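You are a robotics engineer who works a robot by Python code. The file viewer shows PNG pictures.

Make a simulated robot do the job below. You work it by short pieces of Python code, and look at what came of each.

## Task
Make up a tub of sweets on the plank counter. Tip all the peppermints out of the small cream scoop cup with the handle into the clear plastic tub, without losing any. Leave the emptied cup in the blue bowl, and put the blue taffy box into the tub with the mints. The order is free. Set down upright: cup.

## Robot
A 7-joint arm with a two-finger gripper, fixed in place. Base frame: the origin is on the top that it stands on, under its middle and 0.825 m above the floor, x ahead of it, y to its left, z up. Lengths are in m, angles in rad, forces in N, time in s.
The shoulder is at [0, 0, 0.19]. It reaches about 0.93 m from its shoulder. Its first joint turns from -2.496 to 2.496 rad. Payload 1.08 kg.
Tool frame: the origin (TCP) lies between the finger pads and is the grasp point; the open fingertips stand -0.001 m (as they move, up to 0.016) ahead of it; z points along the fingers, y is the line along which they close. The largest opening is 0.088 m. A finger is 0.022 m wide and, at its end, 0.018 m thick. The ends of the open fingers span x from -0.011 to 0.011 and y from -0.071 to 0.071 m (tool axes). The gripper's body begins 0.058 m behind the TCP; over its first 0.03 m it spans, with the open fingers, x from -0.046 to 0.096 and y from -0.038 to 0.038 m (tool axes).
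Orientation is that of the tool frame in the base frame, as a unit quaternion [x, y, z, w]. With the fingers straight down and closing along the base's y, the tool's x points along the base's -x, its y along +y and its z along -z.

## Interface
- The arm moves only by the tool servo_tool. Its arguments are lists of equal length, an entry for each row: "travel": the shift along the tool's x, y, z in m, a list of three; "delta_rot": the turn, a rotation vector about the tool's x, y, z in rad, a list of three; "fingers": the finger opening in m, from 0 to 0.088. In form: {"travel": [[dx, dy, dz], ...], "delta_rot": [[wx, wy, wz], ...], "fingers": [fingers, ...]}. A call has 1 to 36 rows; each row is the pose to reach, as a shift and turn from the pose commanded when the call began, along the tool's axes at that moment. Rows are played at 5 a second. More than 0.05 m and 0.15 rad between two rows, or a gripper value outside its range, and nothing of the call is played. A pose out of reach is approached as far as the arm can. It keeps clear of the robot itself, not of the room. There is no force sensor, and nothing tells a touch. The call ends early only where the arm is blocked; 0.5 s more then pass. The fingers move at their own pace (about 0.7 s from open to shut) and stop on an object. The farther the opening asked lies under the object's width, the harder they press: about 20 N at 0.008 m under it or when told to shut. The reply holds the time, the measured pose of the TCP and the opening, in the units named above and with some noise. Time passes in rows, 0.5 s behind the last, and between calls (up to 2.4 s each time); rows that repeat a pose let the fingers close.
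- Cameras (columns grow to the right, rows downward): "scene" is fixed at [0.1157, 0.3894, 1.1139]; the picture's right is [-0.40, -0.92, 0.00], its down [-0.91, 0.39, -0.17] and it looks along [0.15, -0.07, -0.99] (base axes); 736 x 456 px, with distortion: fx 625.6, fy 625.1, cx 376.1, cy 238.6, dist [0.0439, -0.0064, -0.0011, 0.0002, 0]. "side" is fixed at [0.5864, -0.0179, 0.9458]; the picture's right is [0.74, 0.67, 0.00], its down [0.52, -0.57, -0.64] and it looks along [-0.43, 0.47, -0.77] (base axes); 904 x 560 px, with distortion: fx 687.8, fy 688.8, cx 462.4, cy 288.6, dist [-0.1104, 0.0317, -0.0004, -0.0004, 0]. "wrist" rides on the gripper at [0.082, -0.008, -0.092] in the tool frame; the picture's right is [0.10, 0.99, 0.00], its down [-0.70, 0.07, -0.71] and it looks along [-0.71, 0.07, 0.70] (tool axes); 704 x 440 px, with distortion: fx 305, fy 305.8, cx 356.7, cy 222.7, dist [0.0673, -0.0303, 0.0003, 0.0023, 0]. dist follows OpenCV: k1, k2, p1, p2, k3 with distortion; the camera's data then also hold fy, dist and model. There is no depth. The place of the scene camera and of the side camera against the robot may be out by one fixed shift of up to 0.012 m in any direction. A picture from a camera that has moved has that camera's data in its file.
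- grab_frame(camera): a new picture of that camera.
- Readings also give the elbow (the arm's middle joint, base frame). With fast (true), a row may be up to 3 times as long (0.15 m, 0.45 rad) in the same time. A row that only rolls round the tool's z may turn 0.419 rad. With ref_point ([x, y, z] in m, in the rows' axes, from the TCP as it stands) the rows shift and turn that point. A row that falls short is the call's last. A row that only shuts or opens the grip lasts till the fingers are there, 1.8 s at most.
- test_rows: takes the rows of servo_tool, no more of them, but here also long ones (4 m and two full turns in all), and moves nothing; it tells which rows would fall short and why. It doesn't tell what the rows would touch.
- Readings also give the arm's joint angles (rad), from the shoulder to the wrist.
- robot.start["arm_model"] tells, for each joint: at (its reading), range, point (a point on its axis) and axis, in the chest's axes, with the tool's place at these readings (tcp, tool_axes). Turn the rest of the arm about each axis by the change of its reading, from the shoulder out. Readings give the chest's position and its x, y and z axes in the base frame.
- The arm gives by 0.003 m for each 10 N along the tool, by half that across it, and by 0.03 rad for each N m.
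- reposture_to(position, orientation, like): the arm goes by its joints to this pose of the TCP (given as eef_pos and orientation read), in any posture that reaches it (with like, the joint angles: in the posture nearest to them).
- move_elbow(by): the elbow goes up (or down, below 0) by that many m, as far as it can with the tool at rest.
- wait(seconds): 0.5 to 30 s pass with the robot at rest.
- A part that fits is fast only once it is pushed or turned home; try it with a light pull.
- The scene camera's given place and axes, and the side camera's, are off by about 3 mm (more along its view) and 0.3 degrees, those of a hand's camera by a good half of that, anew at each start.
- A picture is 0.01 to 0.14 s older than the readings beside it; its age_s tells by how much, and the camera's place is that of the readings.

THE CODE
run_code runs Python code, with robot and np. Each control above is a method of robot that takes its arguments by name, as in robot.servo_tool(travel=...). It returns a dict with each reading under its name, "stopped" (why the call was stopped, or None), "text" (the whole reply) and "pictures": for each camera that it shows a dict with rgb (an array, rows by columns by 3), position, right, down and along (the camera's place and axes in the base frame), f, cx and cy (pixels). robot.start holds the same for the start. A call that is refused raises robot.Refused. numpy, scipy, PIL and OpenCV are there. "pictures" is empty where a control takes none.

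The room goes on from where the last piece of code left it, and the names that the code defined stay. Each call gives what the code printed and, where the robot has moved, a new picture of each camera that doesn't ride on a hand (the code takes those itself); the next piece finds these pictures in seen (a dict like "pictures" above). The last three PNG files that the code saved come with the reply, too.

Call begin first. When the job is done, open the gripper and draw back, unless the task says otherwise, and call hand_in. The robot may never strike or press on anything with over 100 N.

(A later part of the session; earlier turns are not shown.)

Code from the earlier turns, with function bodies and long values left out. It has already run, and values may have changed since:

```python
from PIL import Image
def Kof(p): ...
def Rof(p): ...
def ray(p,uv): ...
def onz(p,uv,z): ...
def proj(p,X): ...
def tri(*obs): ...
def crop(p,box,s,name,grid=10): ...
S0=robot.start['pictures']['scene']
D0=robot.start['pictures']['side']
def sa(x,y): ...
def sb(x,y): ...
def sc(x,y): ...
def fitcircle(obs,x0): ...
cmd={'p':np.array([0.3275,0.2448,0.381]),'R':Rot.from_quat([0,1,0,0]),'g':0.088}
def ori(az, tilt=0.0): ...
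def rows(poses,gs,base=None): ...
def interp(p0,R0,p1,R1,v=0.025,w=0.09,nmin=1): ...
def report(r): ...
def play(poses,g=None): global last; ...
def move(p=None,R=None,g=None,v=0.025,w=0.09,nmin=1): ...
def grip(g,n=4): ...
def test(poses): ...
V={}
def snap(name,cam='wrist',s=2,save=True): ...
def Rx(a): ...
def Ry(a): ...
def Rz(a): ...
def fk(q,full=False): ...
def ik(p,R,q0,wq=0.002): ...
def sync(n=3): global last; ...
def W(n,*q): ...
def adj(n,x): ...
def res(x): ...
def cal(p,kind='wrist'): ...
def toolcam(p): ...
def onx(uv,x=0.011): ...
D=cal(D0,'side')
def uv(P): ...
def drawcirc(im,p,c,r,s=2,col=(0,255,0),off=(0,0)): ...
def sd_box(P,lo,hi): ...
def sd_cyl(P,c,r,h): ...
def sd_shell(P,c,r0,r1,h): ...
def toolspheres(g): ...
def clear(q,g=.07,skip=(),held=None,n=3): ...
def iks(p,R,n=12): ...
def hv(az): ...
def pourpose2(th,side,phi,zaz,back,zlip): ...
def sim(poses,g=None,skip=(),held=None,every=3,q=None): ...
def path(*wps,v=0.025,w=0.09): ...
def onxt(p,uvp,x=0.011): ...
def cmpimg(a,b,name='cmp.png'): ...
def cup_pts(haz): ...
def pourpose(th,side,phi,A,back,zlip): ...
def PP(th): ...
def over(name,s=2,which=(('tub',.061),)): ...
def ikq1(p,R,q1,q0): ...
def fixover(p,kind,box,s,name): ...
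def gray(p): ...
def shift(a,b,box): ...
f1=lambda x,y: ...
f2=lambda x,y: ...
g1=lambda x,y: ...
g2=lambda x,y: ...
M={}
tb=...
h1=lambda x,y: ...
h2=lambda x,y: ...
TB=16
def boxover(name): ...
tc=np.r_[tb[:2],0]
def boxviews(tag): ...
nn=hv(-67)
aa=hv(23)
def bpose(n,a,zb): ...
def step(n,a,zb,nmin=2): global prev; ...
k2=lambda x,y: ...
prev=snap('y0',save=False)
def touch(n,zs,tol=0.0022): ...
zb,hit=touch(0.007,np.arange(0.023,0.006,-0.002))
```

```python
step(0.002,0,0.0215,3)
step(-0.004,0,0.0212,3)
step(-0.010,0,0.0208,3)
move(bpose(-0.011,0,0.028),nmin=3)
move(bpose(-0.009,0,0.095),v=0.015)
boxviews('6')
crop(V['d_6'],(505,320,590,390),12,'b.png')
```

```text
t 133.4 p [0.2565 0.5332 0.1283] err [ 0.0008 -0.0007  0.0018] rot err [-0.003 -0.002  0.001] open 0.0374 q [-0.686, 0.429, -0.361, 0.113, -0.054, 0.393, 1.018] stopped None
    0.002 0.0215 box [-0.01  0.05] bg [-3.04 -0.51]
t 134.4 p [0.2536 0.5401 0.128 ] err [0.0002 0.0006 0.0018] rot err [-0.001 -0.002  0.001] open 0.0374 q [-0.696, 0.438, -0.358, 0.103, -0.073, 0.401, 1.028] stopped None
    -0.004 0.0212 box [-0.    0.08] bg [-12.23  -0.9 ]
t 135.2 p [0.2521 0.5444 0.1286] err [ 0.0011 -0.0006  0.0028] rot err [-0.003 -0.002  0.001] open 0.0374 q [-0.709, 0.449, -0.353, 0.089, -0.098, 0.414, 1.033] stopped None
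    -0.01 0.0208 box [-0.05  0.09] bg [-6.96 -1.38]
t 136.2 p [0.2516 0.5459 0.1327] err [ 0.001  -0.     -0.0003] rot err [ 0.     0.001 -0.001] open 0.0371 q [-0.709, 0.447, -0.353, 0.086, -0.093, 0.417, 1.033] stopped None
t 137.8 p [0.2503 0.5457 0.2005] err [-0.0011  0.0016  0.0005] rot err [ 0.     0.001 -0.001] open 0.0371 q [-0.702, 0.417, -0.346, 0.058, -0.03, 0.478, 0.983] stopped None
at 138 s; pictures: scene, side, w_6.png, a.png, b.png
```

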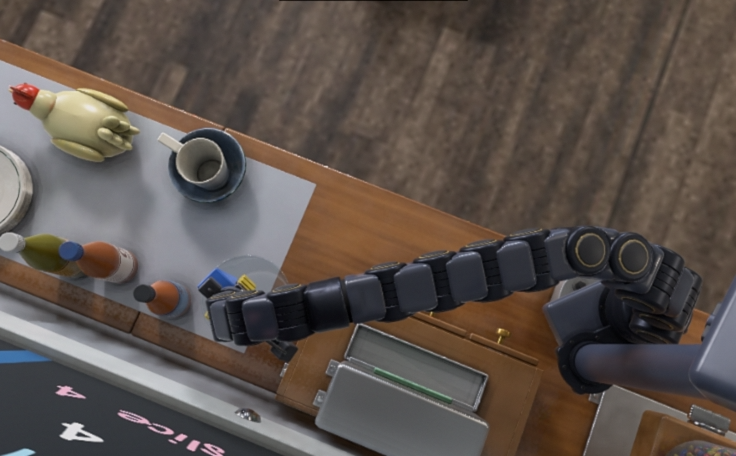

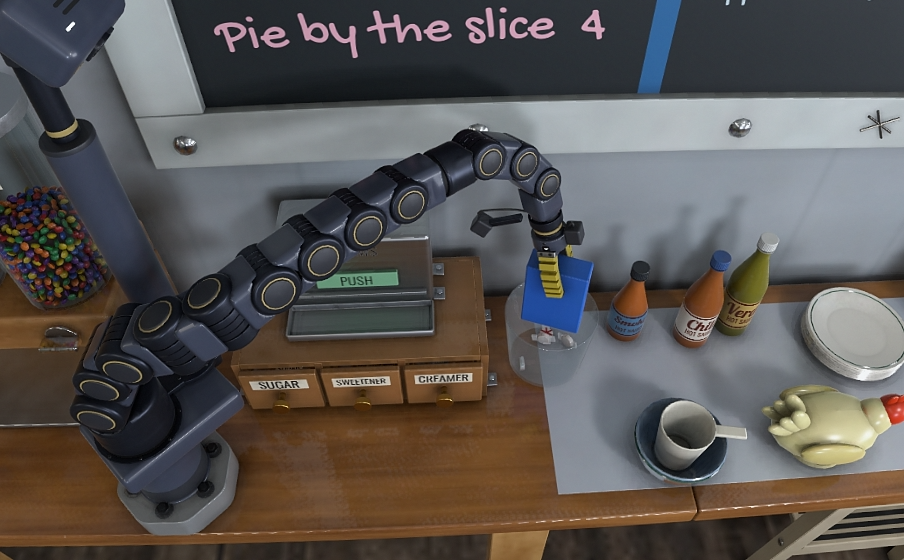

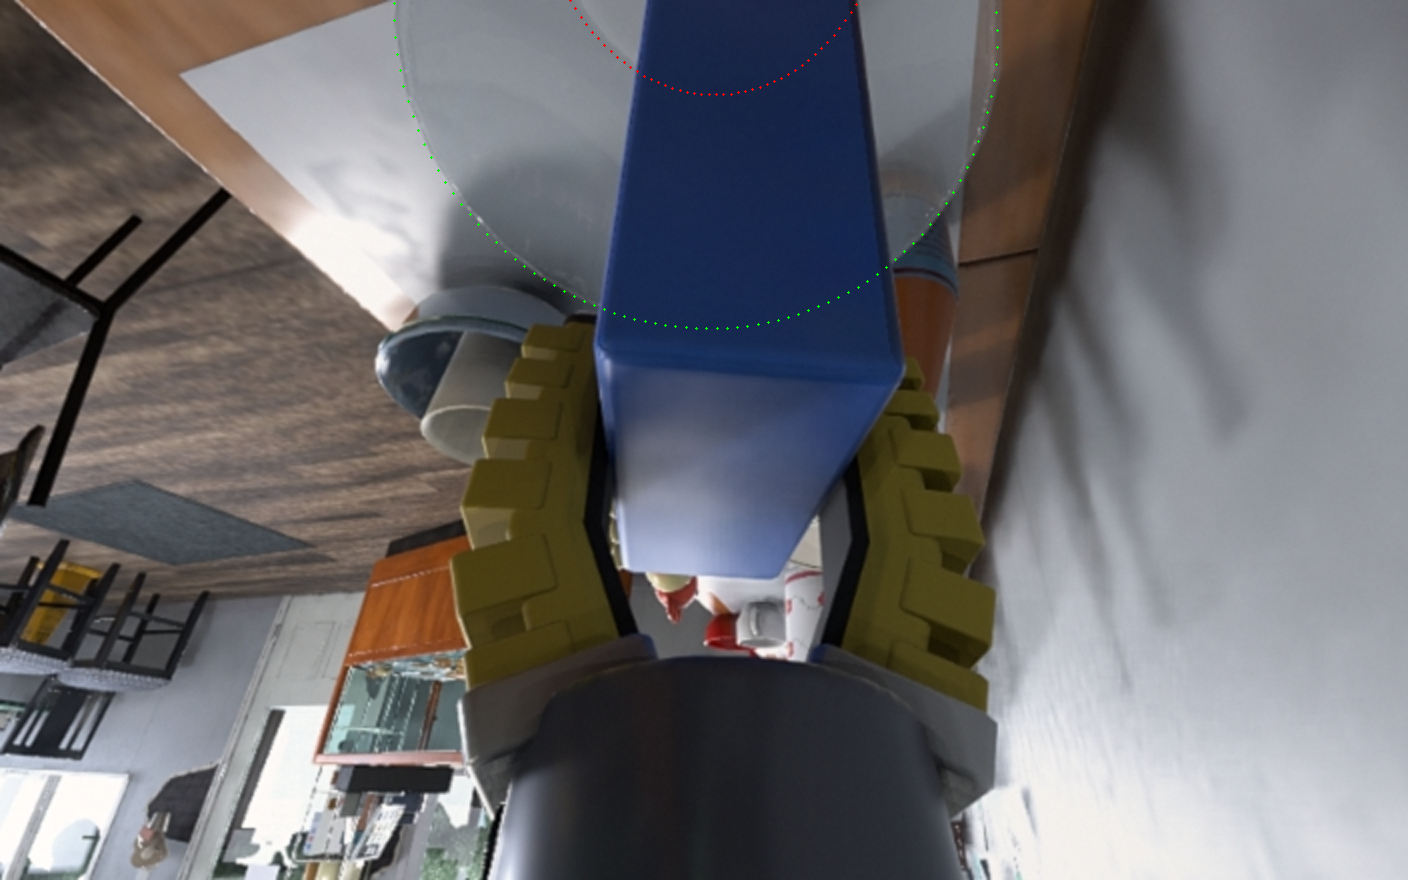

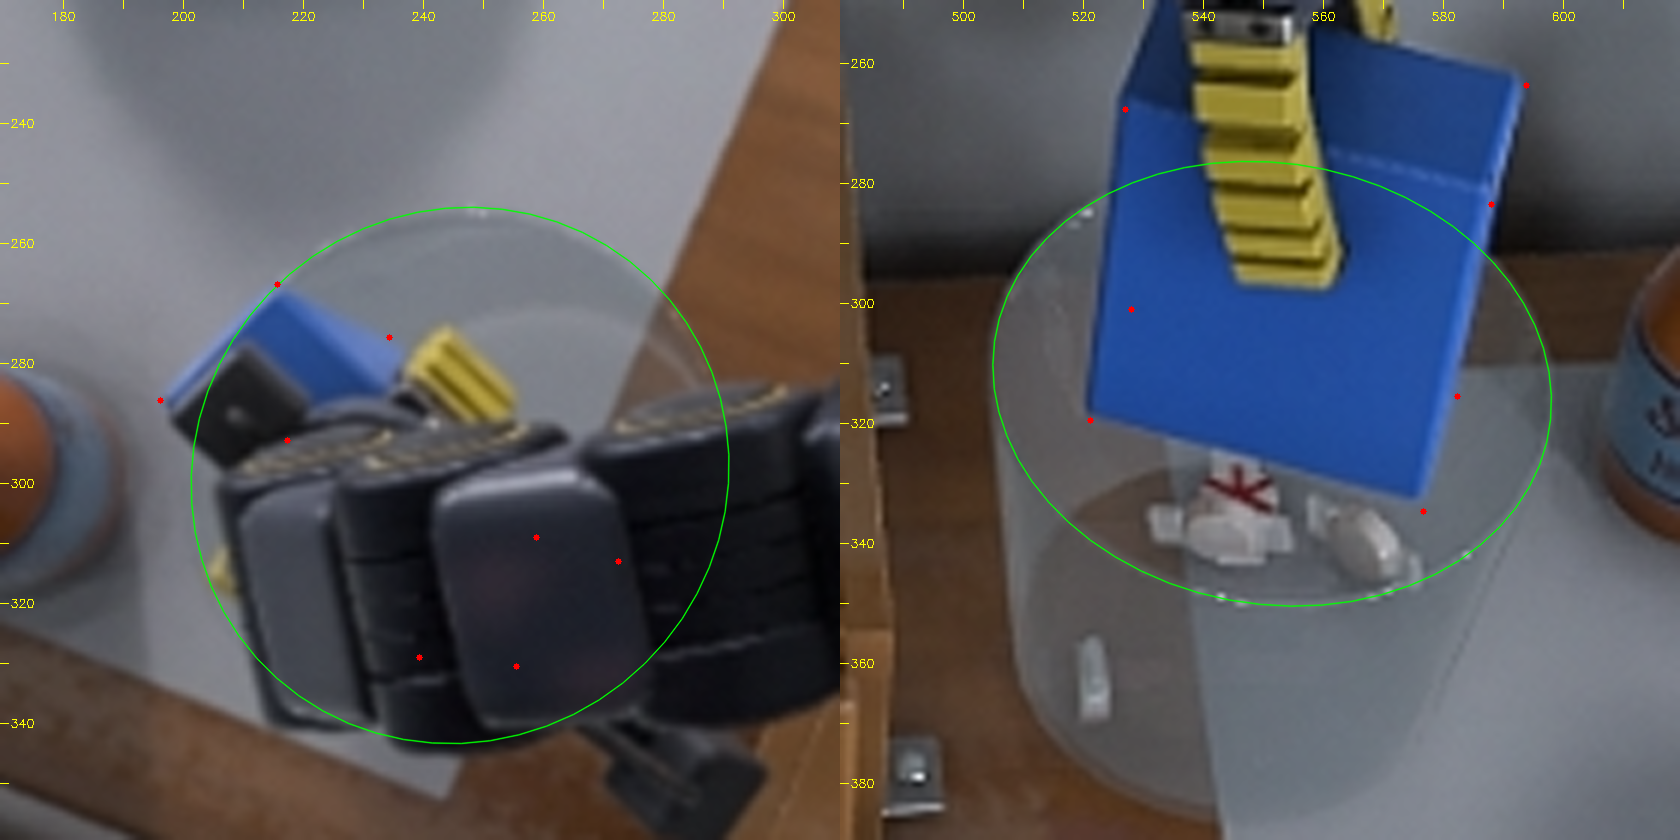

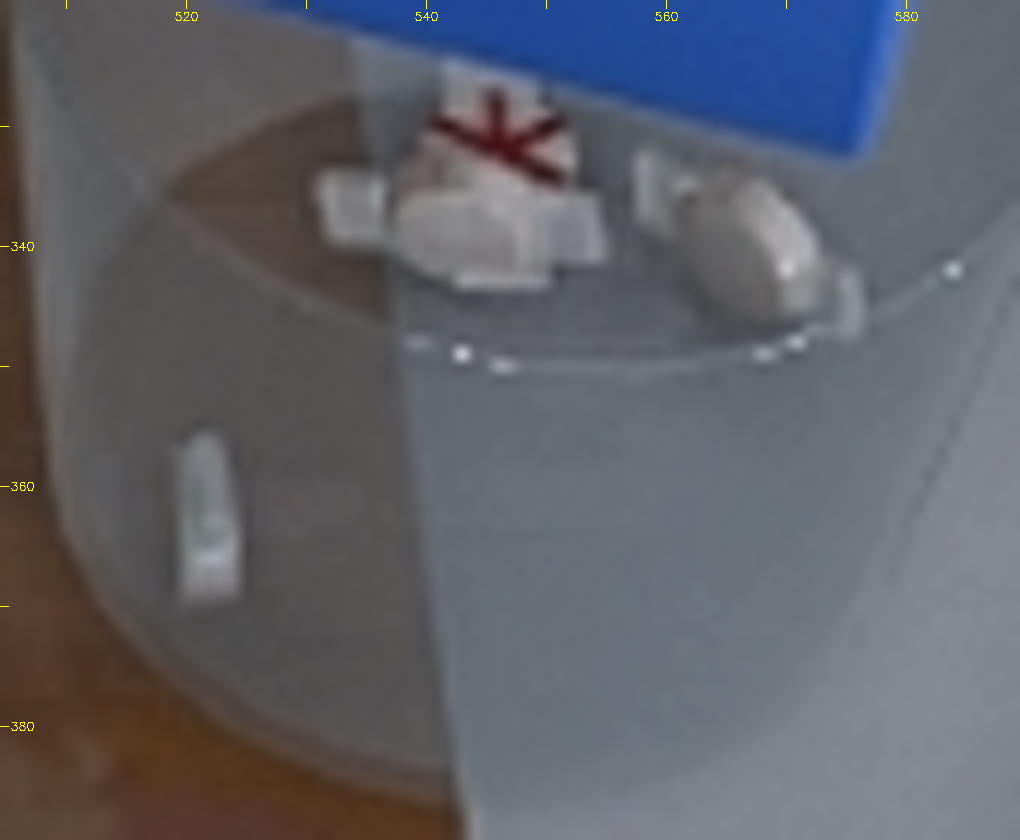

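```python
move(bpose(0.0035,0,0.045),v=0.015)
move(bpose(0.0035,0,0.026),v=0.006)
prev=snap('y0',save=False);ref=prev
zb,hit=touch(0.0035,[0.023,0.020,0.017,0.014,0.011,0.008,0.006,0.004,0.002,0.0],tol=0.0024);print(zb,hit)
boxviews('7')
```

```text
t 139.3 p [0.2564 0.5344 0.1504] err [0.0001 0.0018 0.0004] rot err [ 0.002  0.001 -0.   ] open 0.0371 q [-0.675, 0.414, -0.367, 0.112, -0.016, 0.405, 1.0] stopped None
t 140.5 p [0.2556 0.5335 0.1325] err [-0.0007  0.0009  0.0015] rot err [0.    0.001 0.001] open 0.0371 q [-0.681, 0.426, -0.367, 0.115, -0.044, 0.393, 1.019] stopped None
t 141.2 p [0.2556 0.534  0.1282] err [-0.0007  0.0014  0.0002] rot err [0.    0.001 0.001] open 0.0371 q [-0.681, 0.428, -0.367, 0.117, -0.047, 0.389, 1.021] stopped None
    0.0035 0.023 box [ 0.01 -0.03] bg [-1.72  2.52]
t 141.9 p [0.2567 0.5332 0.1241] err [ 0.0004  0.0006 -0.0009] rot err [0.    0.001 0.001] open 0.0371 q [-0.681, 0.429, -0.367, 0.117, -0.052, 0.387, 1.023] stopped None
    0.0035 0.02 box [ 0.02 -0.01] bg [-1.03  2.27]
t 142.6 p [0.2558 0.5328 0.1222] err [-0.0005  0.0002  0.0002] rot err [-0.001  0.    -0.001] open 0.0371 q [-0.681, 0.431, -0.367, 0.12, -0.054, 0.384, 1.026] stopped None
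    0.0035 0.017 box [0.01 0.01] bg [-0.49  3.41]
t 143.2 p [0.2562 0.5323 0.1192] err [-0.0001 -0.0003  0.0002] rot err [ 0.001 -0.001  0.001] open 0.0371 q [-0.681, 0.433, -0.367, 0.12, -0.058, 0.382, 1.028] stopped None
    0.0035 0.014 box [ 0.01 -0.02] bg [-1.25  1.6 ]
t 143.9 p [0.2564 0.533  0.1165] err [0.0001 0.0004 0.0005] rot err [0.002 0.001 0.002] open 0.0371 q [-0.682, 0.435, -0.367, 0.12, -0.065, 0.379, 1.031] stopped None
    0.0035 0.011 box [0.01 0.02] bg [-1.96  3.69]
t 144.6 p [0.2564 0.5316 0.1127] err [ 0.0001 -0.001  -0.0003] rot err [0.002 0.001 0.004] open 0.0371 q [-0.682, 0.436, -0.367, 0.12, -0.07, 0.377, 1.033] stopped None
    0.0035 0.008 box [-0.01  0.04] bg [-1.5   2.95]
t 145.3 p [0.2574 0.5332 0.1114] err [0.0011 0.0006 0.0004] rot err [0.002 0.001 0.004] open 0.0371 q [-0.684, 0.438, -0.365, 0.12, -0.073, 0.377, 1.035] stopped None
    0.0035 0.006 box [-0.11  0.09] bg [-1.07  1.63]
t 146.1 p [0.2564 0.5321 0.1096] err [ 0.0001 -0.0005  0.0006] rot err [0.002 0.001 0.004] open 0.0371 q [-0.684, 0.44, -0.365, 0.12, -0.077, 0.375, 1.037] stopped None
    0.0035 0.004 box [-0.04  0.12] bg [-0.56  1.73]
t 146.6 p [0.2553 0.5315 0.1084] err [-0.001  -0.0011  0.0014] rot err [ 0.001 -0.001 -0.001] open 0.0371 q [-0.684, 0.442, -0.365, 0.12, -0.08, 0.375, 1.038] stopped None
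    0.0035 0.002 box [-0.12  0.13] bg [-0.74  1.41]
t 147.1 p [0.2552 0.5314 0.1083] err [-0.0011 -0.0012  0.0033] rot err [ 0.003 -0.001 -0.   ] open 0.0371 q [-0.684, 0.44, -0.365, 0.122, -0.08, 0.374, 1.04] stopped None
    0.0035 0.0 box [-0.07  0.15] bg [-0.    0.34]
0.0 True
at 147 s; pictures: scene, side, w_7.png, a.png
```

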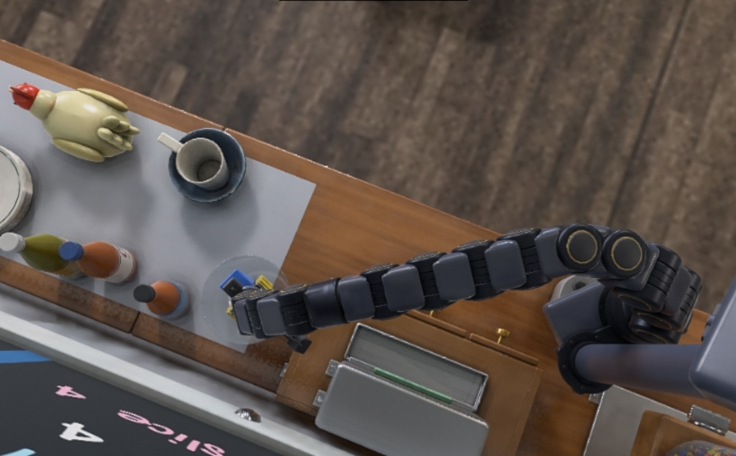

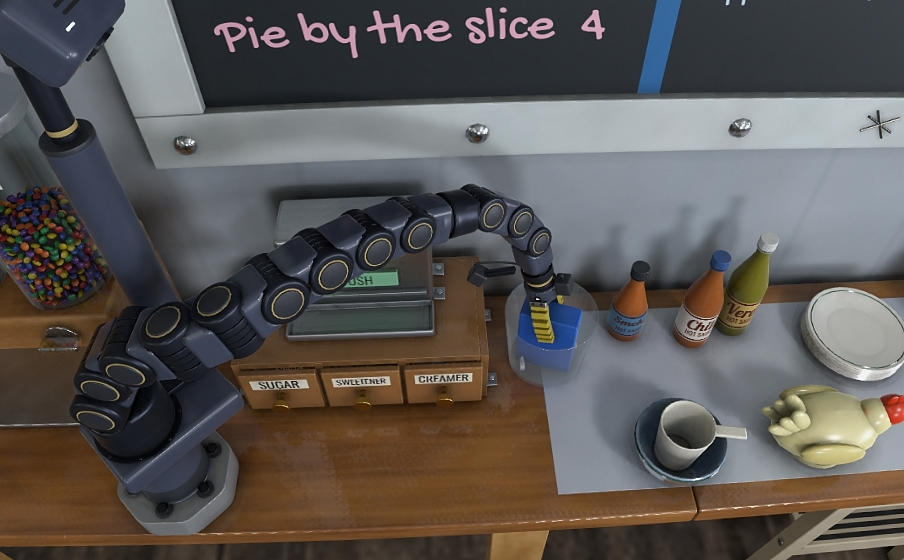

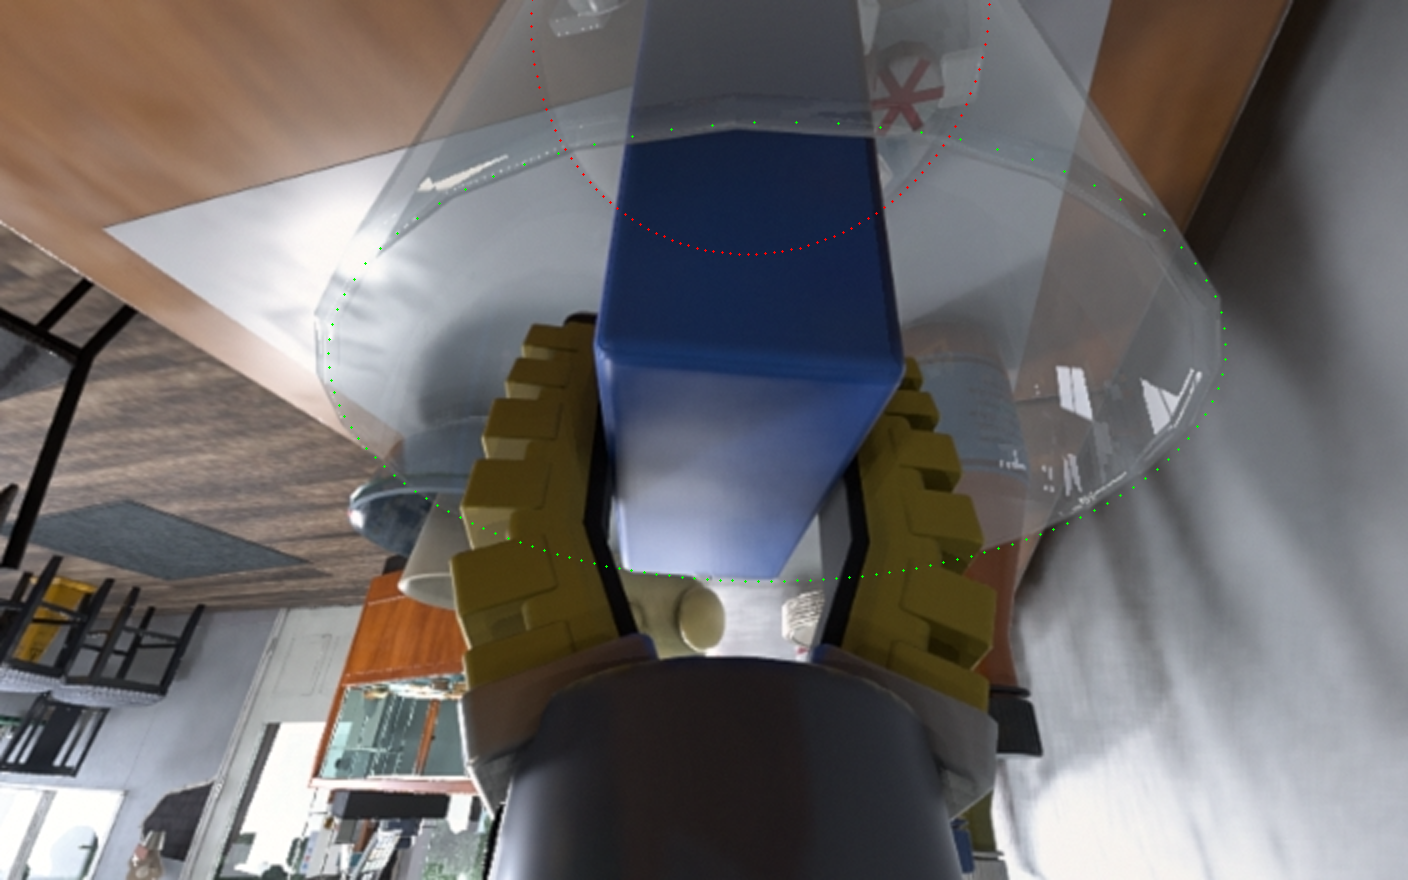

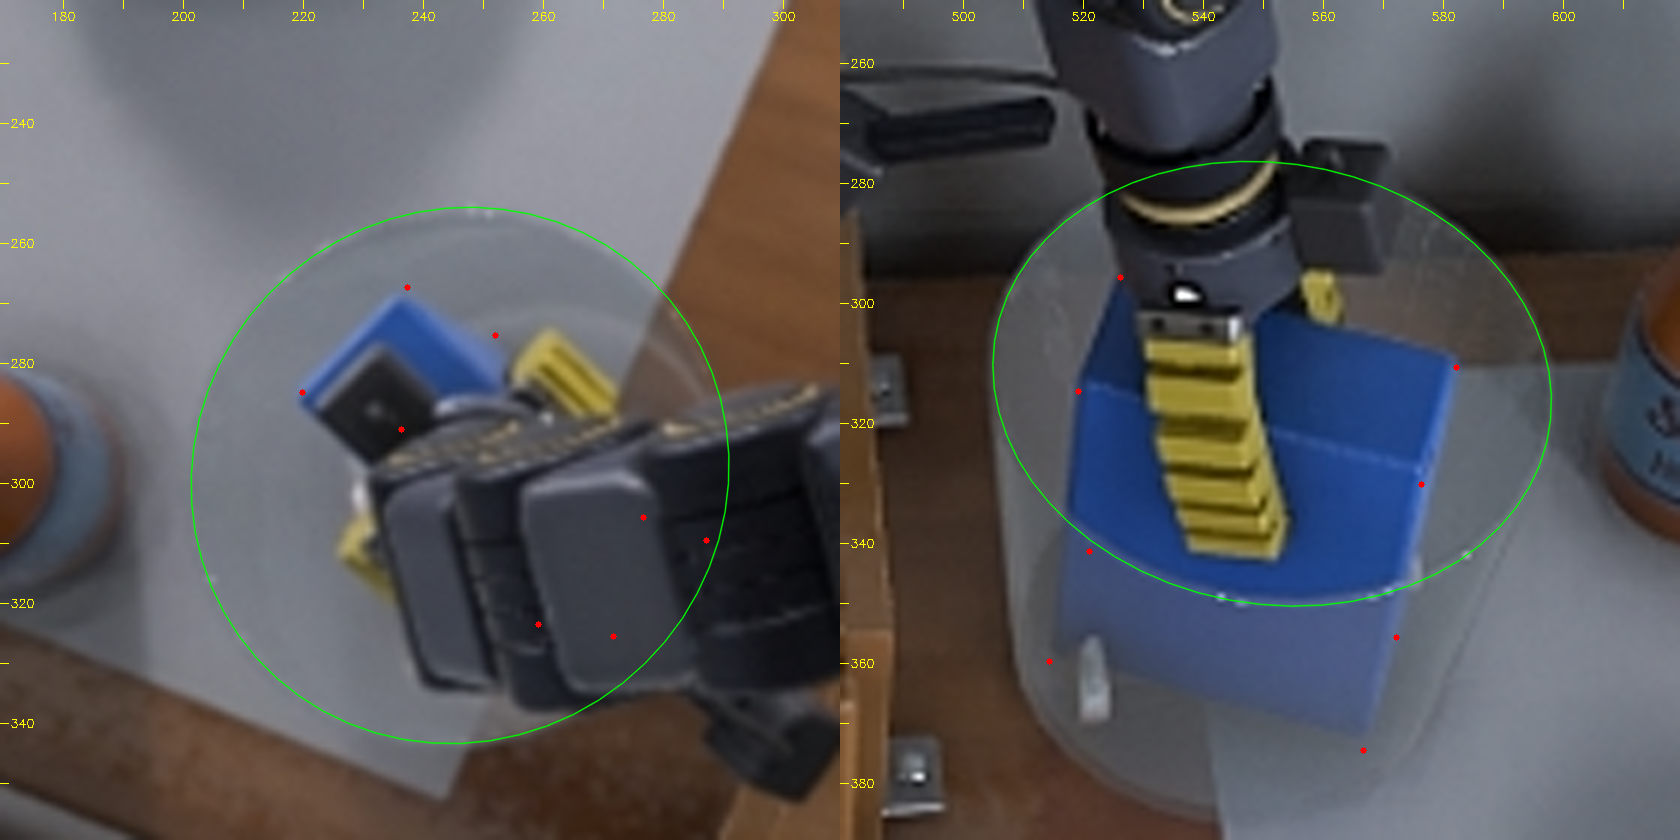

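```python
move(bpose(0.0035,0,0.0025),nmin=1)
r=grip(0.054,5)
assert r['opening']>0.052
snap('z1');
move(cmd['p']+[0,0,0.05],v=0.01)
snap('z2')
```

```text
t 147.6 p [0.256  0.5322 0.1088] err [-0.0003 -0.0004  0.0013] rot err [ 0.001 -0.001  0.001] open 0.0371 q [-0.684, 0.44, -0.367, 0.122, -0.079, 0.374, 1.038] stopped None
t 148.9 p [0.2564 0.5331 0.1077] err [0.0001 0.0005 0.0002] rot err [ 0.001 -0.001  0.001] open 0.0551 q [-0.684, 0.442, -0.365, 0.12, -0.08, 0.375, 1.037] stopped None
t 150.7 p [0.2562 0.5319 0.1582] err [-0.0001 -0.0007  0.0007] rot err [ 0.001 -0.001  0.001] open 0.0551 q [-0.675, 0.408, -0.367, 0.112, -0.003, 0.412, 0.995] stopped None
at 151 s; pictures: scene, side, z1.png, z2.png
```

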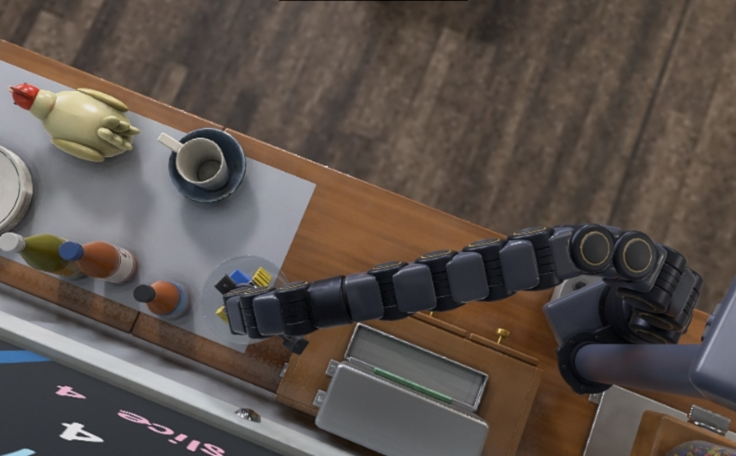

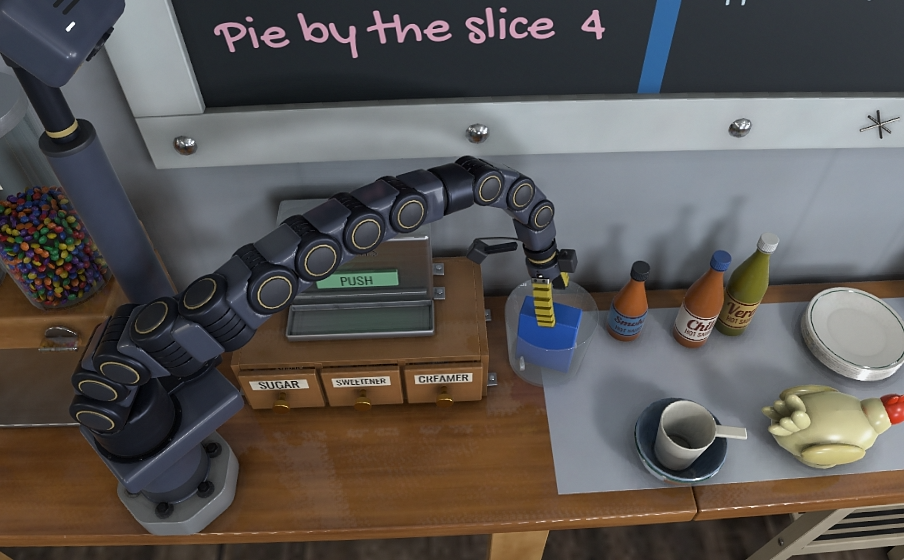

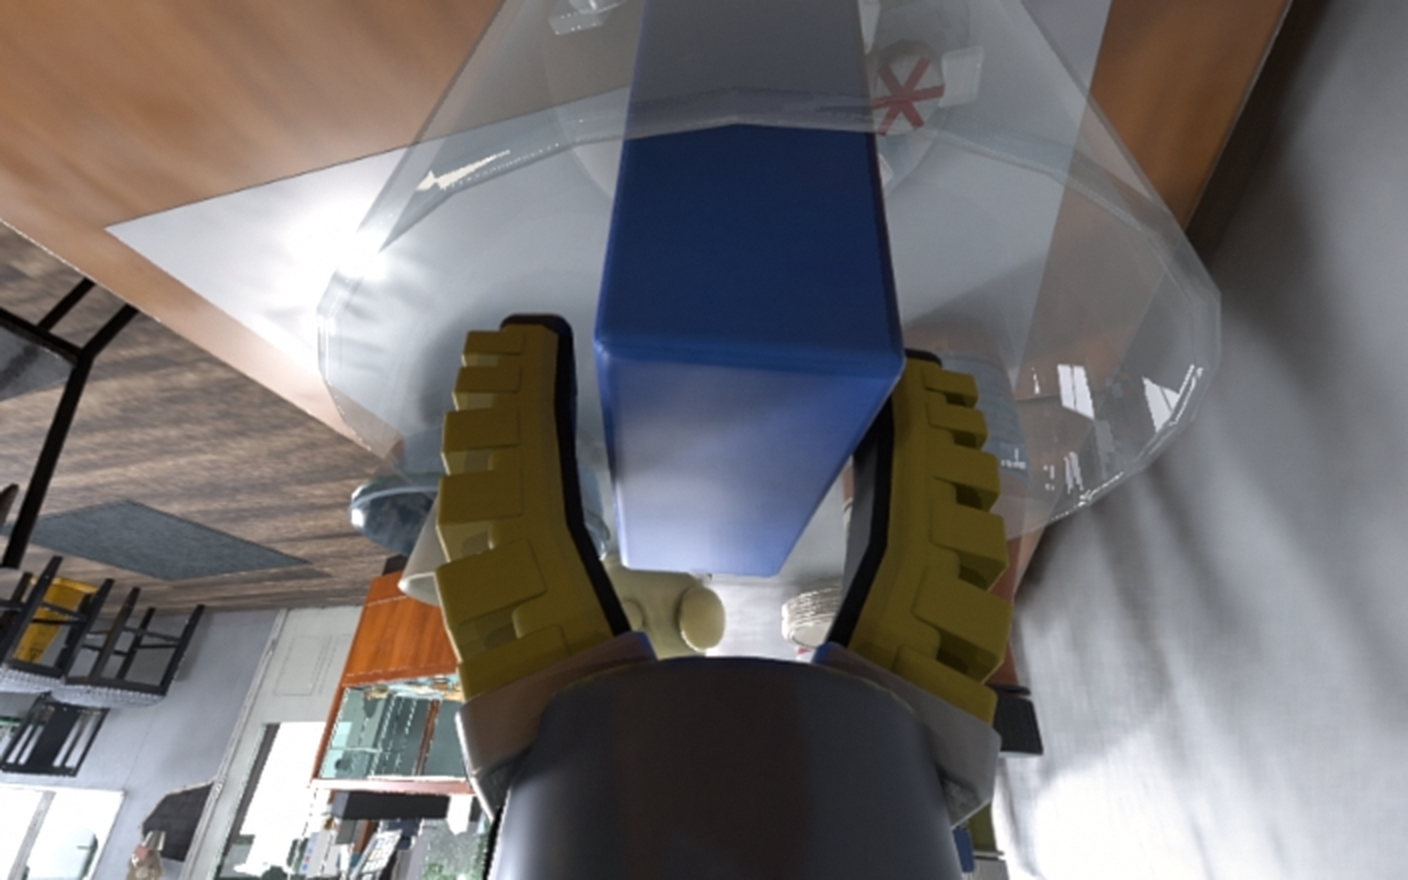

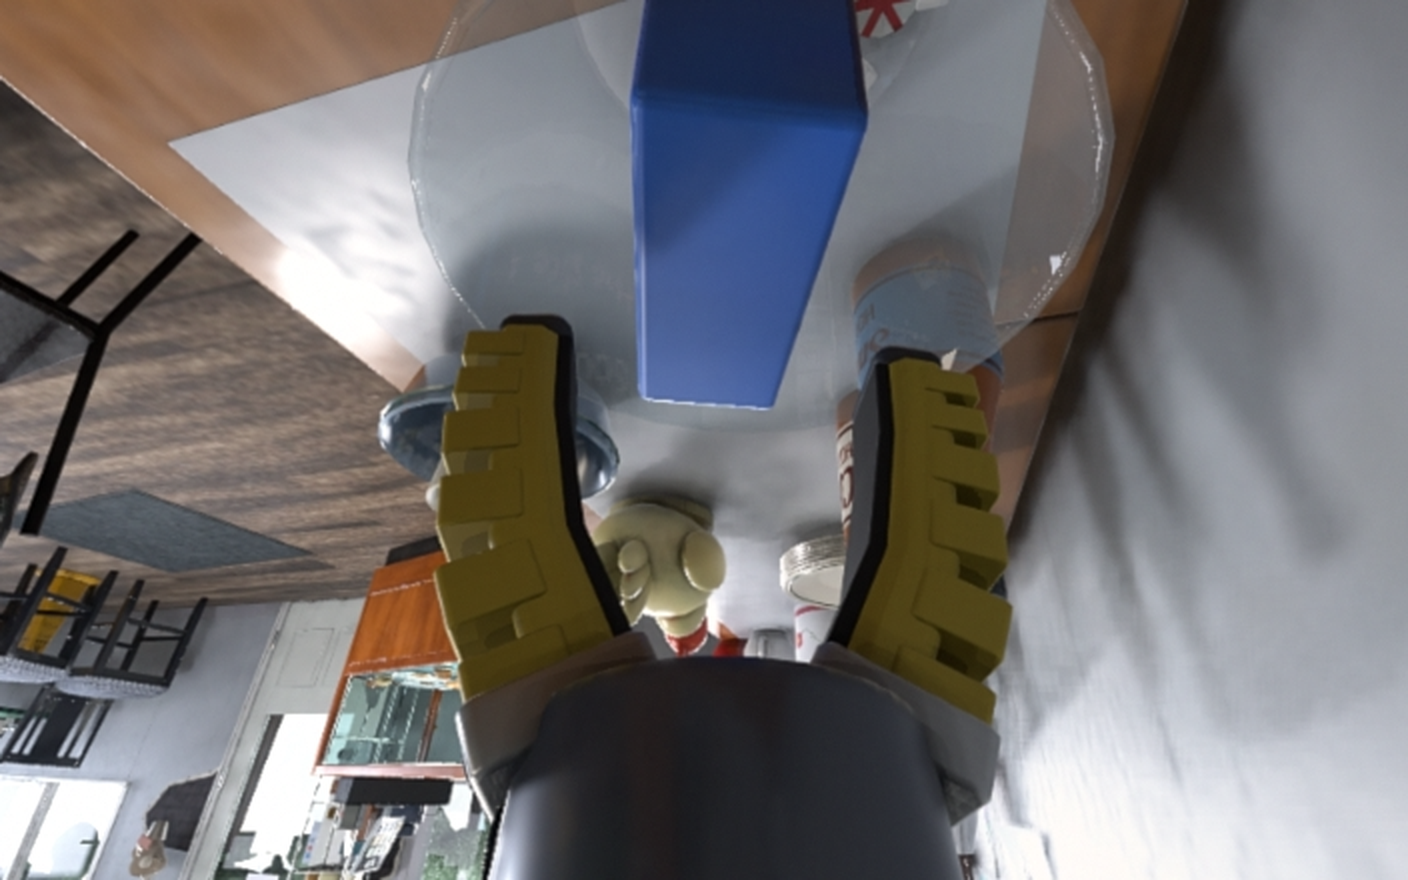

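```python
boxc=np.r_[tb[:2],0.126];boxaz=np.radians(23)
PA=path(([0.27,0.50,0.23],ori(210,-TB)),v=0.018);sim(PA,.055,[],None,0);play(PA)
PB=path(([0.33,0.36,0.30],ori(200,-5)),([0.3275,0.245,0.38],ori(180,0)));sim(PB,.088,[],None,0);r=test(PB);assert 'every row' in r['text']
play(PB,0.088)
robot.wait(seconds=3)
sS=snap('sf','scene',save=False);sD=snap('df','side',save=False);snap('wf',save=False)
a=crop(sS,(140,110,330,360),4,'a.png');b=crop(sD,(490,250,770,500),4,'a.png')
Image.fromarray(np.hstack([a,b])).save('a.png')
def dif(a,b):
    A_=gray(a);B_=gray(b);B_=B_*A_.mean()/B_.mean();return np.clip(np.dstack([A_,B_,B_])*1.3,0,255).astype(np.uint8)
Image.fromarray(dif(S0,sS)).resize((1472,912)).save('b.png');Image.fromarray(dif(D0,sD)).resize((1446,896)).save('c.png')
```

```text
worst (0.032, 'box', 20)
t 152.3 p [0.2696 0.5002 0.2314] err [-0.0004  0.0002  0.0014] rot err [0.006 0.    0.002] open 0.0551 q [-0.614, 0.311, -0.37, 0.168, 0.241, 0.398, 0.703] stopped None
worst (0.061, 'disp', 14)
every row is in reach
t 156.1 p [0.3263 0.2451 0.3801] err [-0.0012  0.0001  0.0001] rot err [-0.002  0.002  0.   ] open 0.0878 q [-0.419, 0.126, -0.155, 0.288, 0.286, 0.532, 0.541] stopped None
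at 159 s; pictures: scene, side, a.png, b.png, c.png
```

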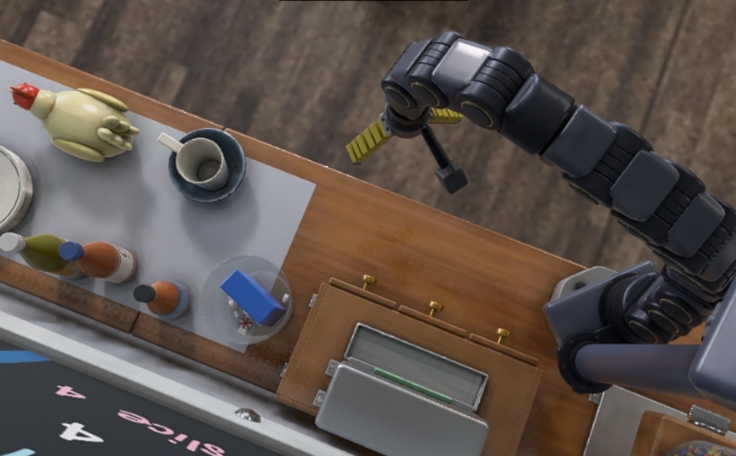

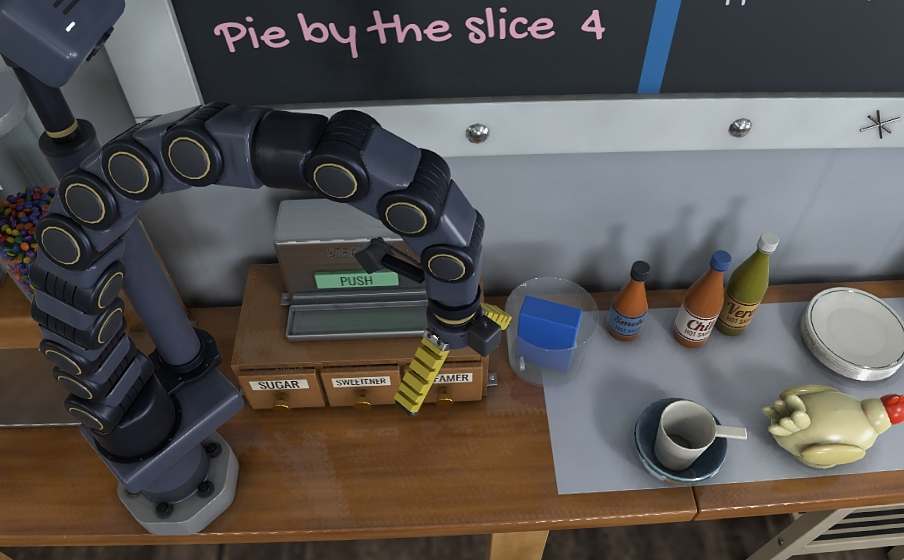

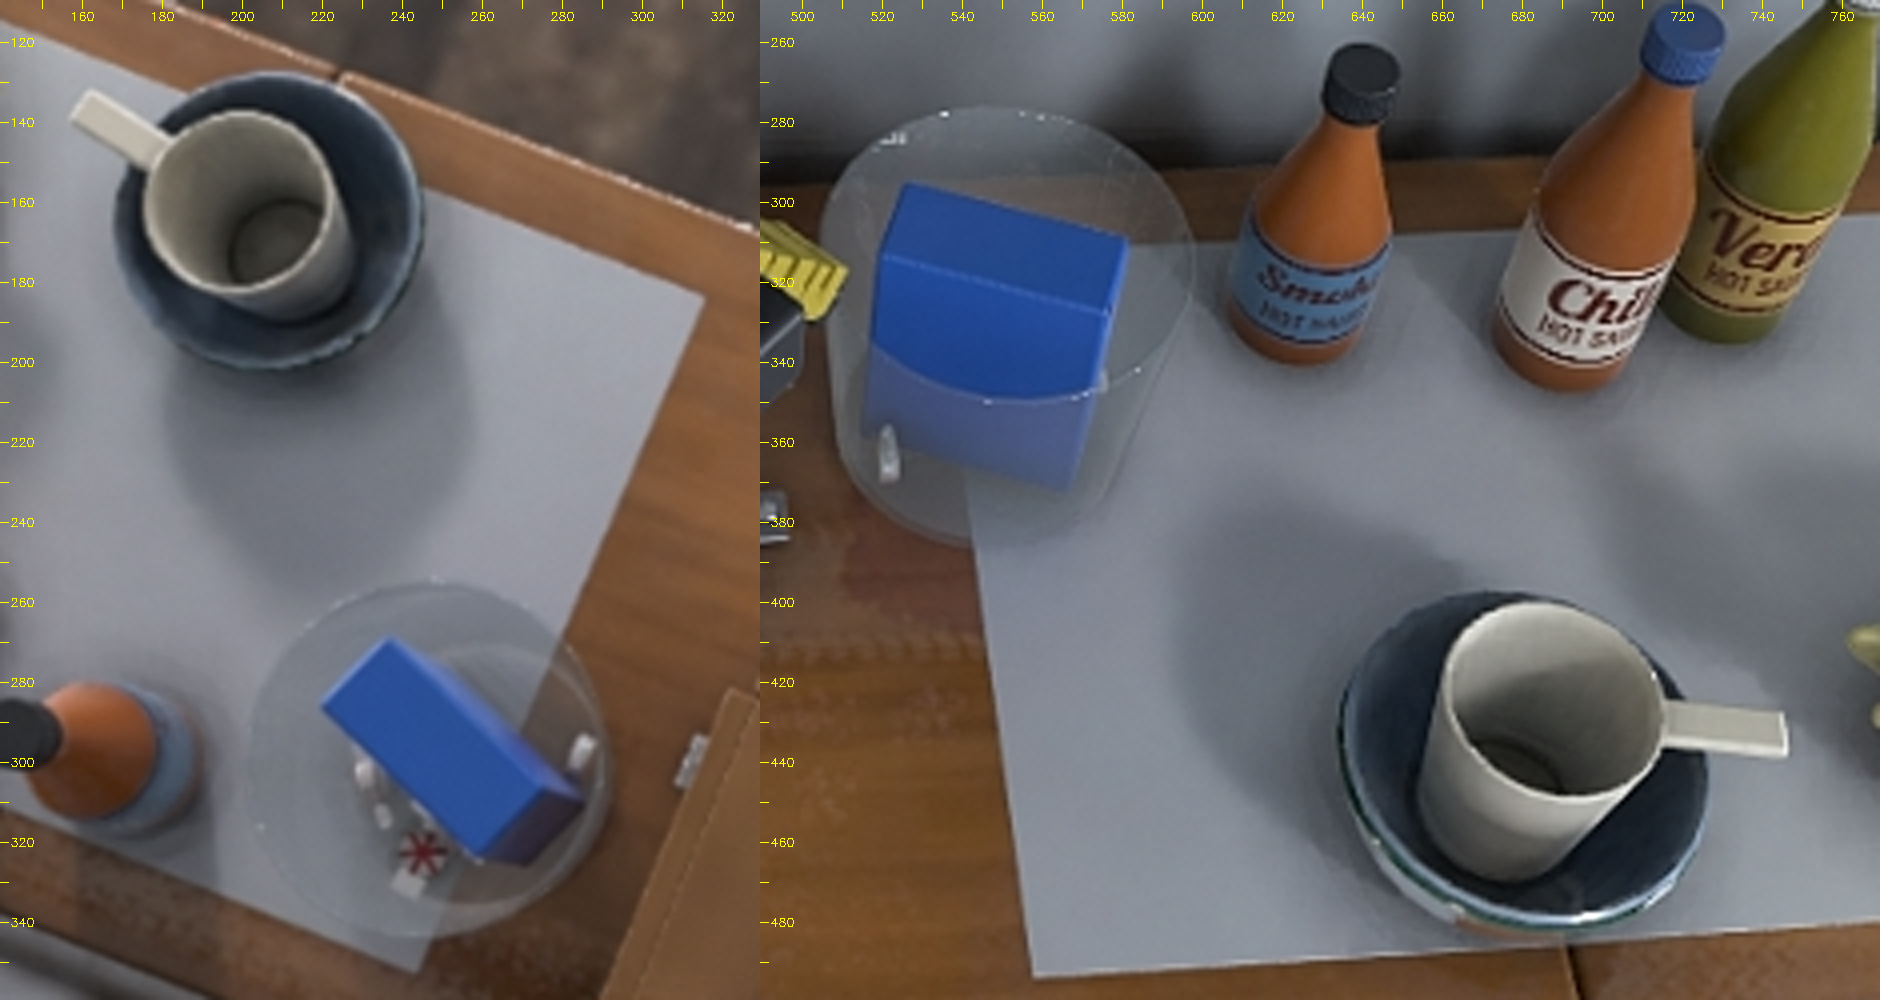

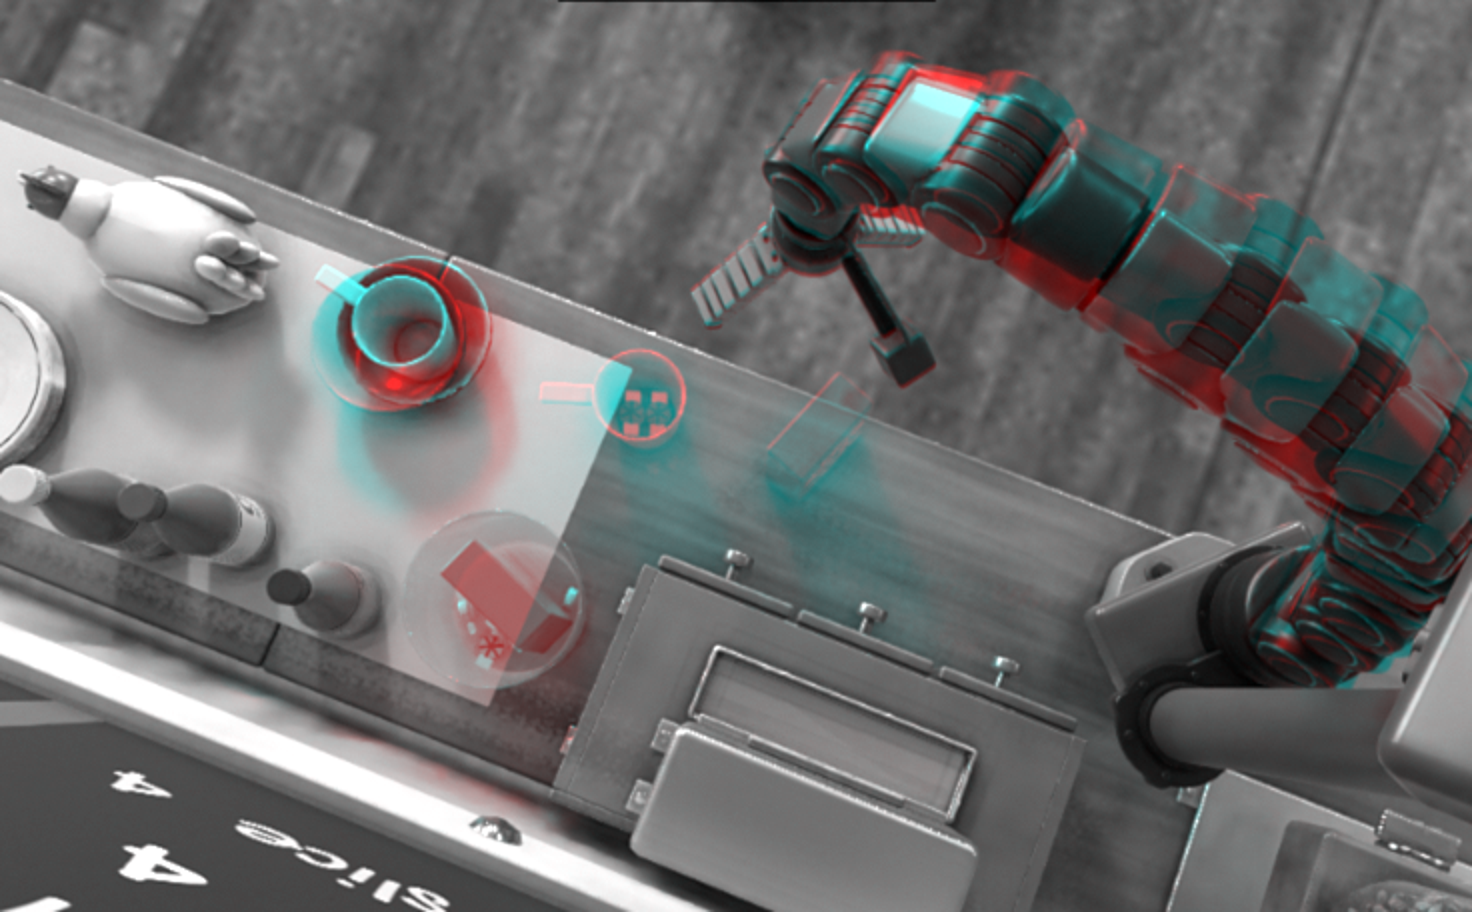

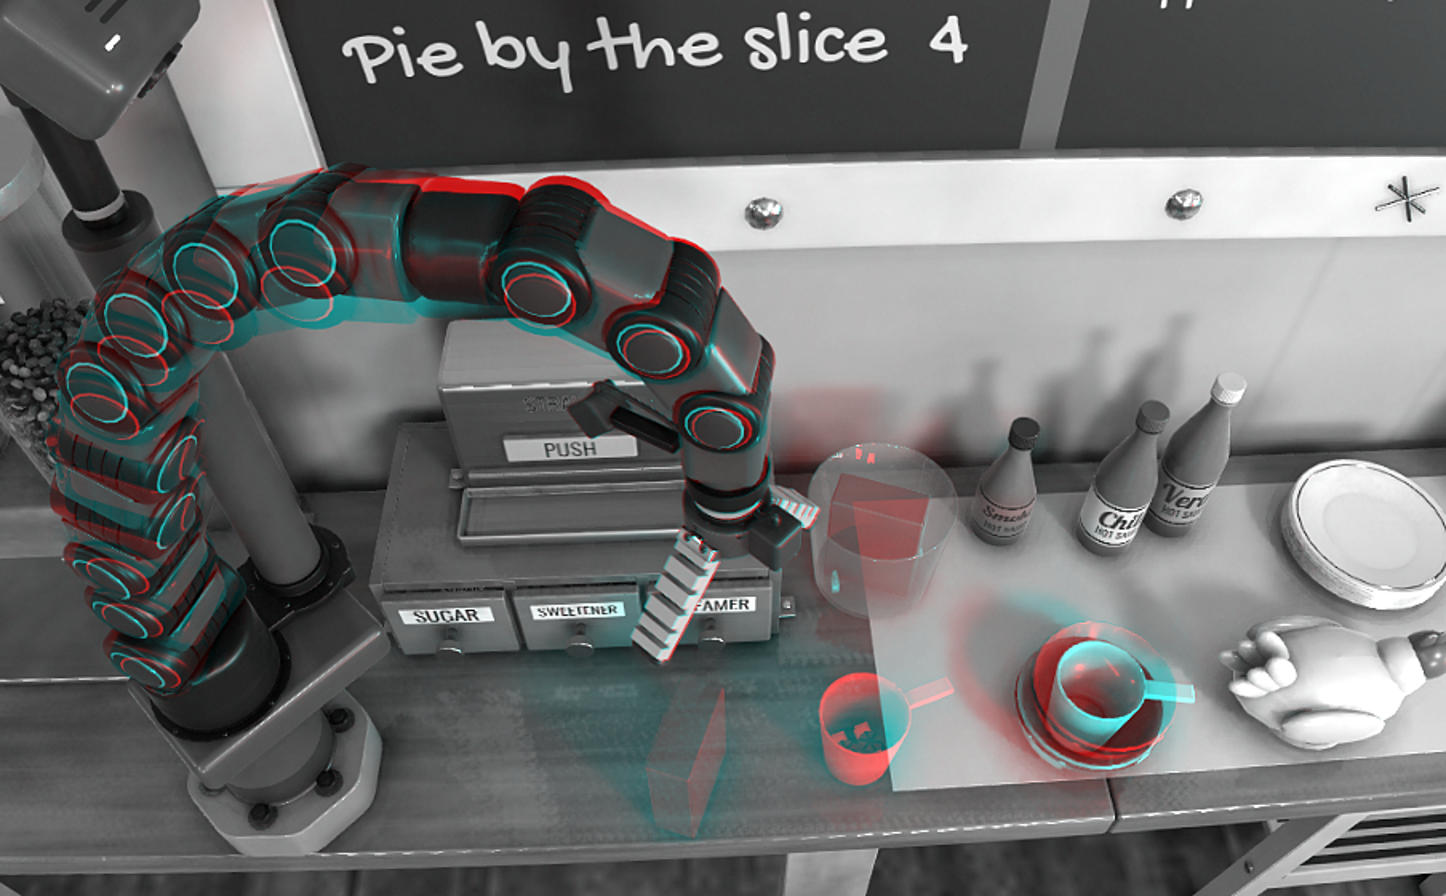

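Request:
hand_in()

```text
Handed in.
```

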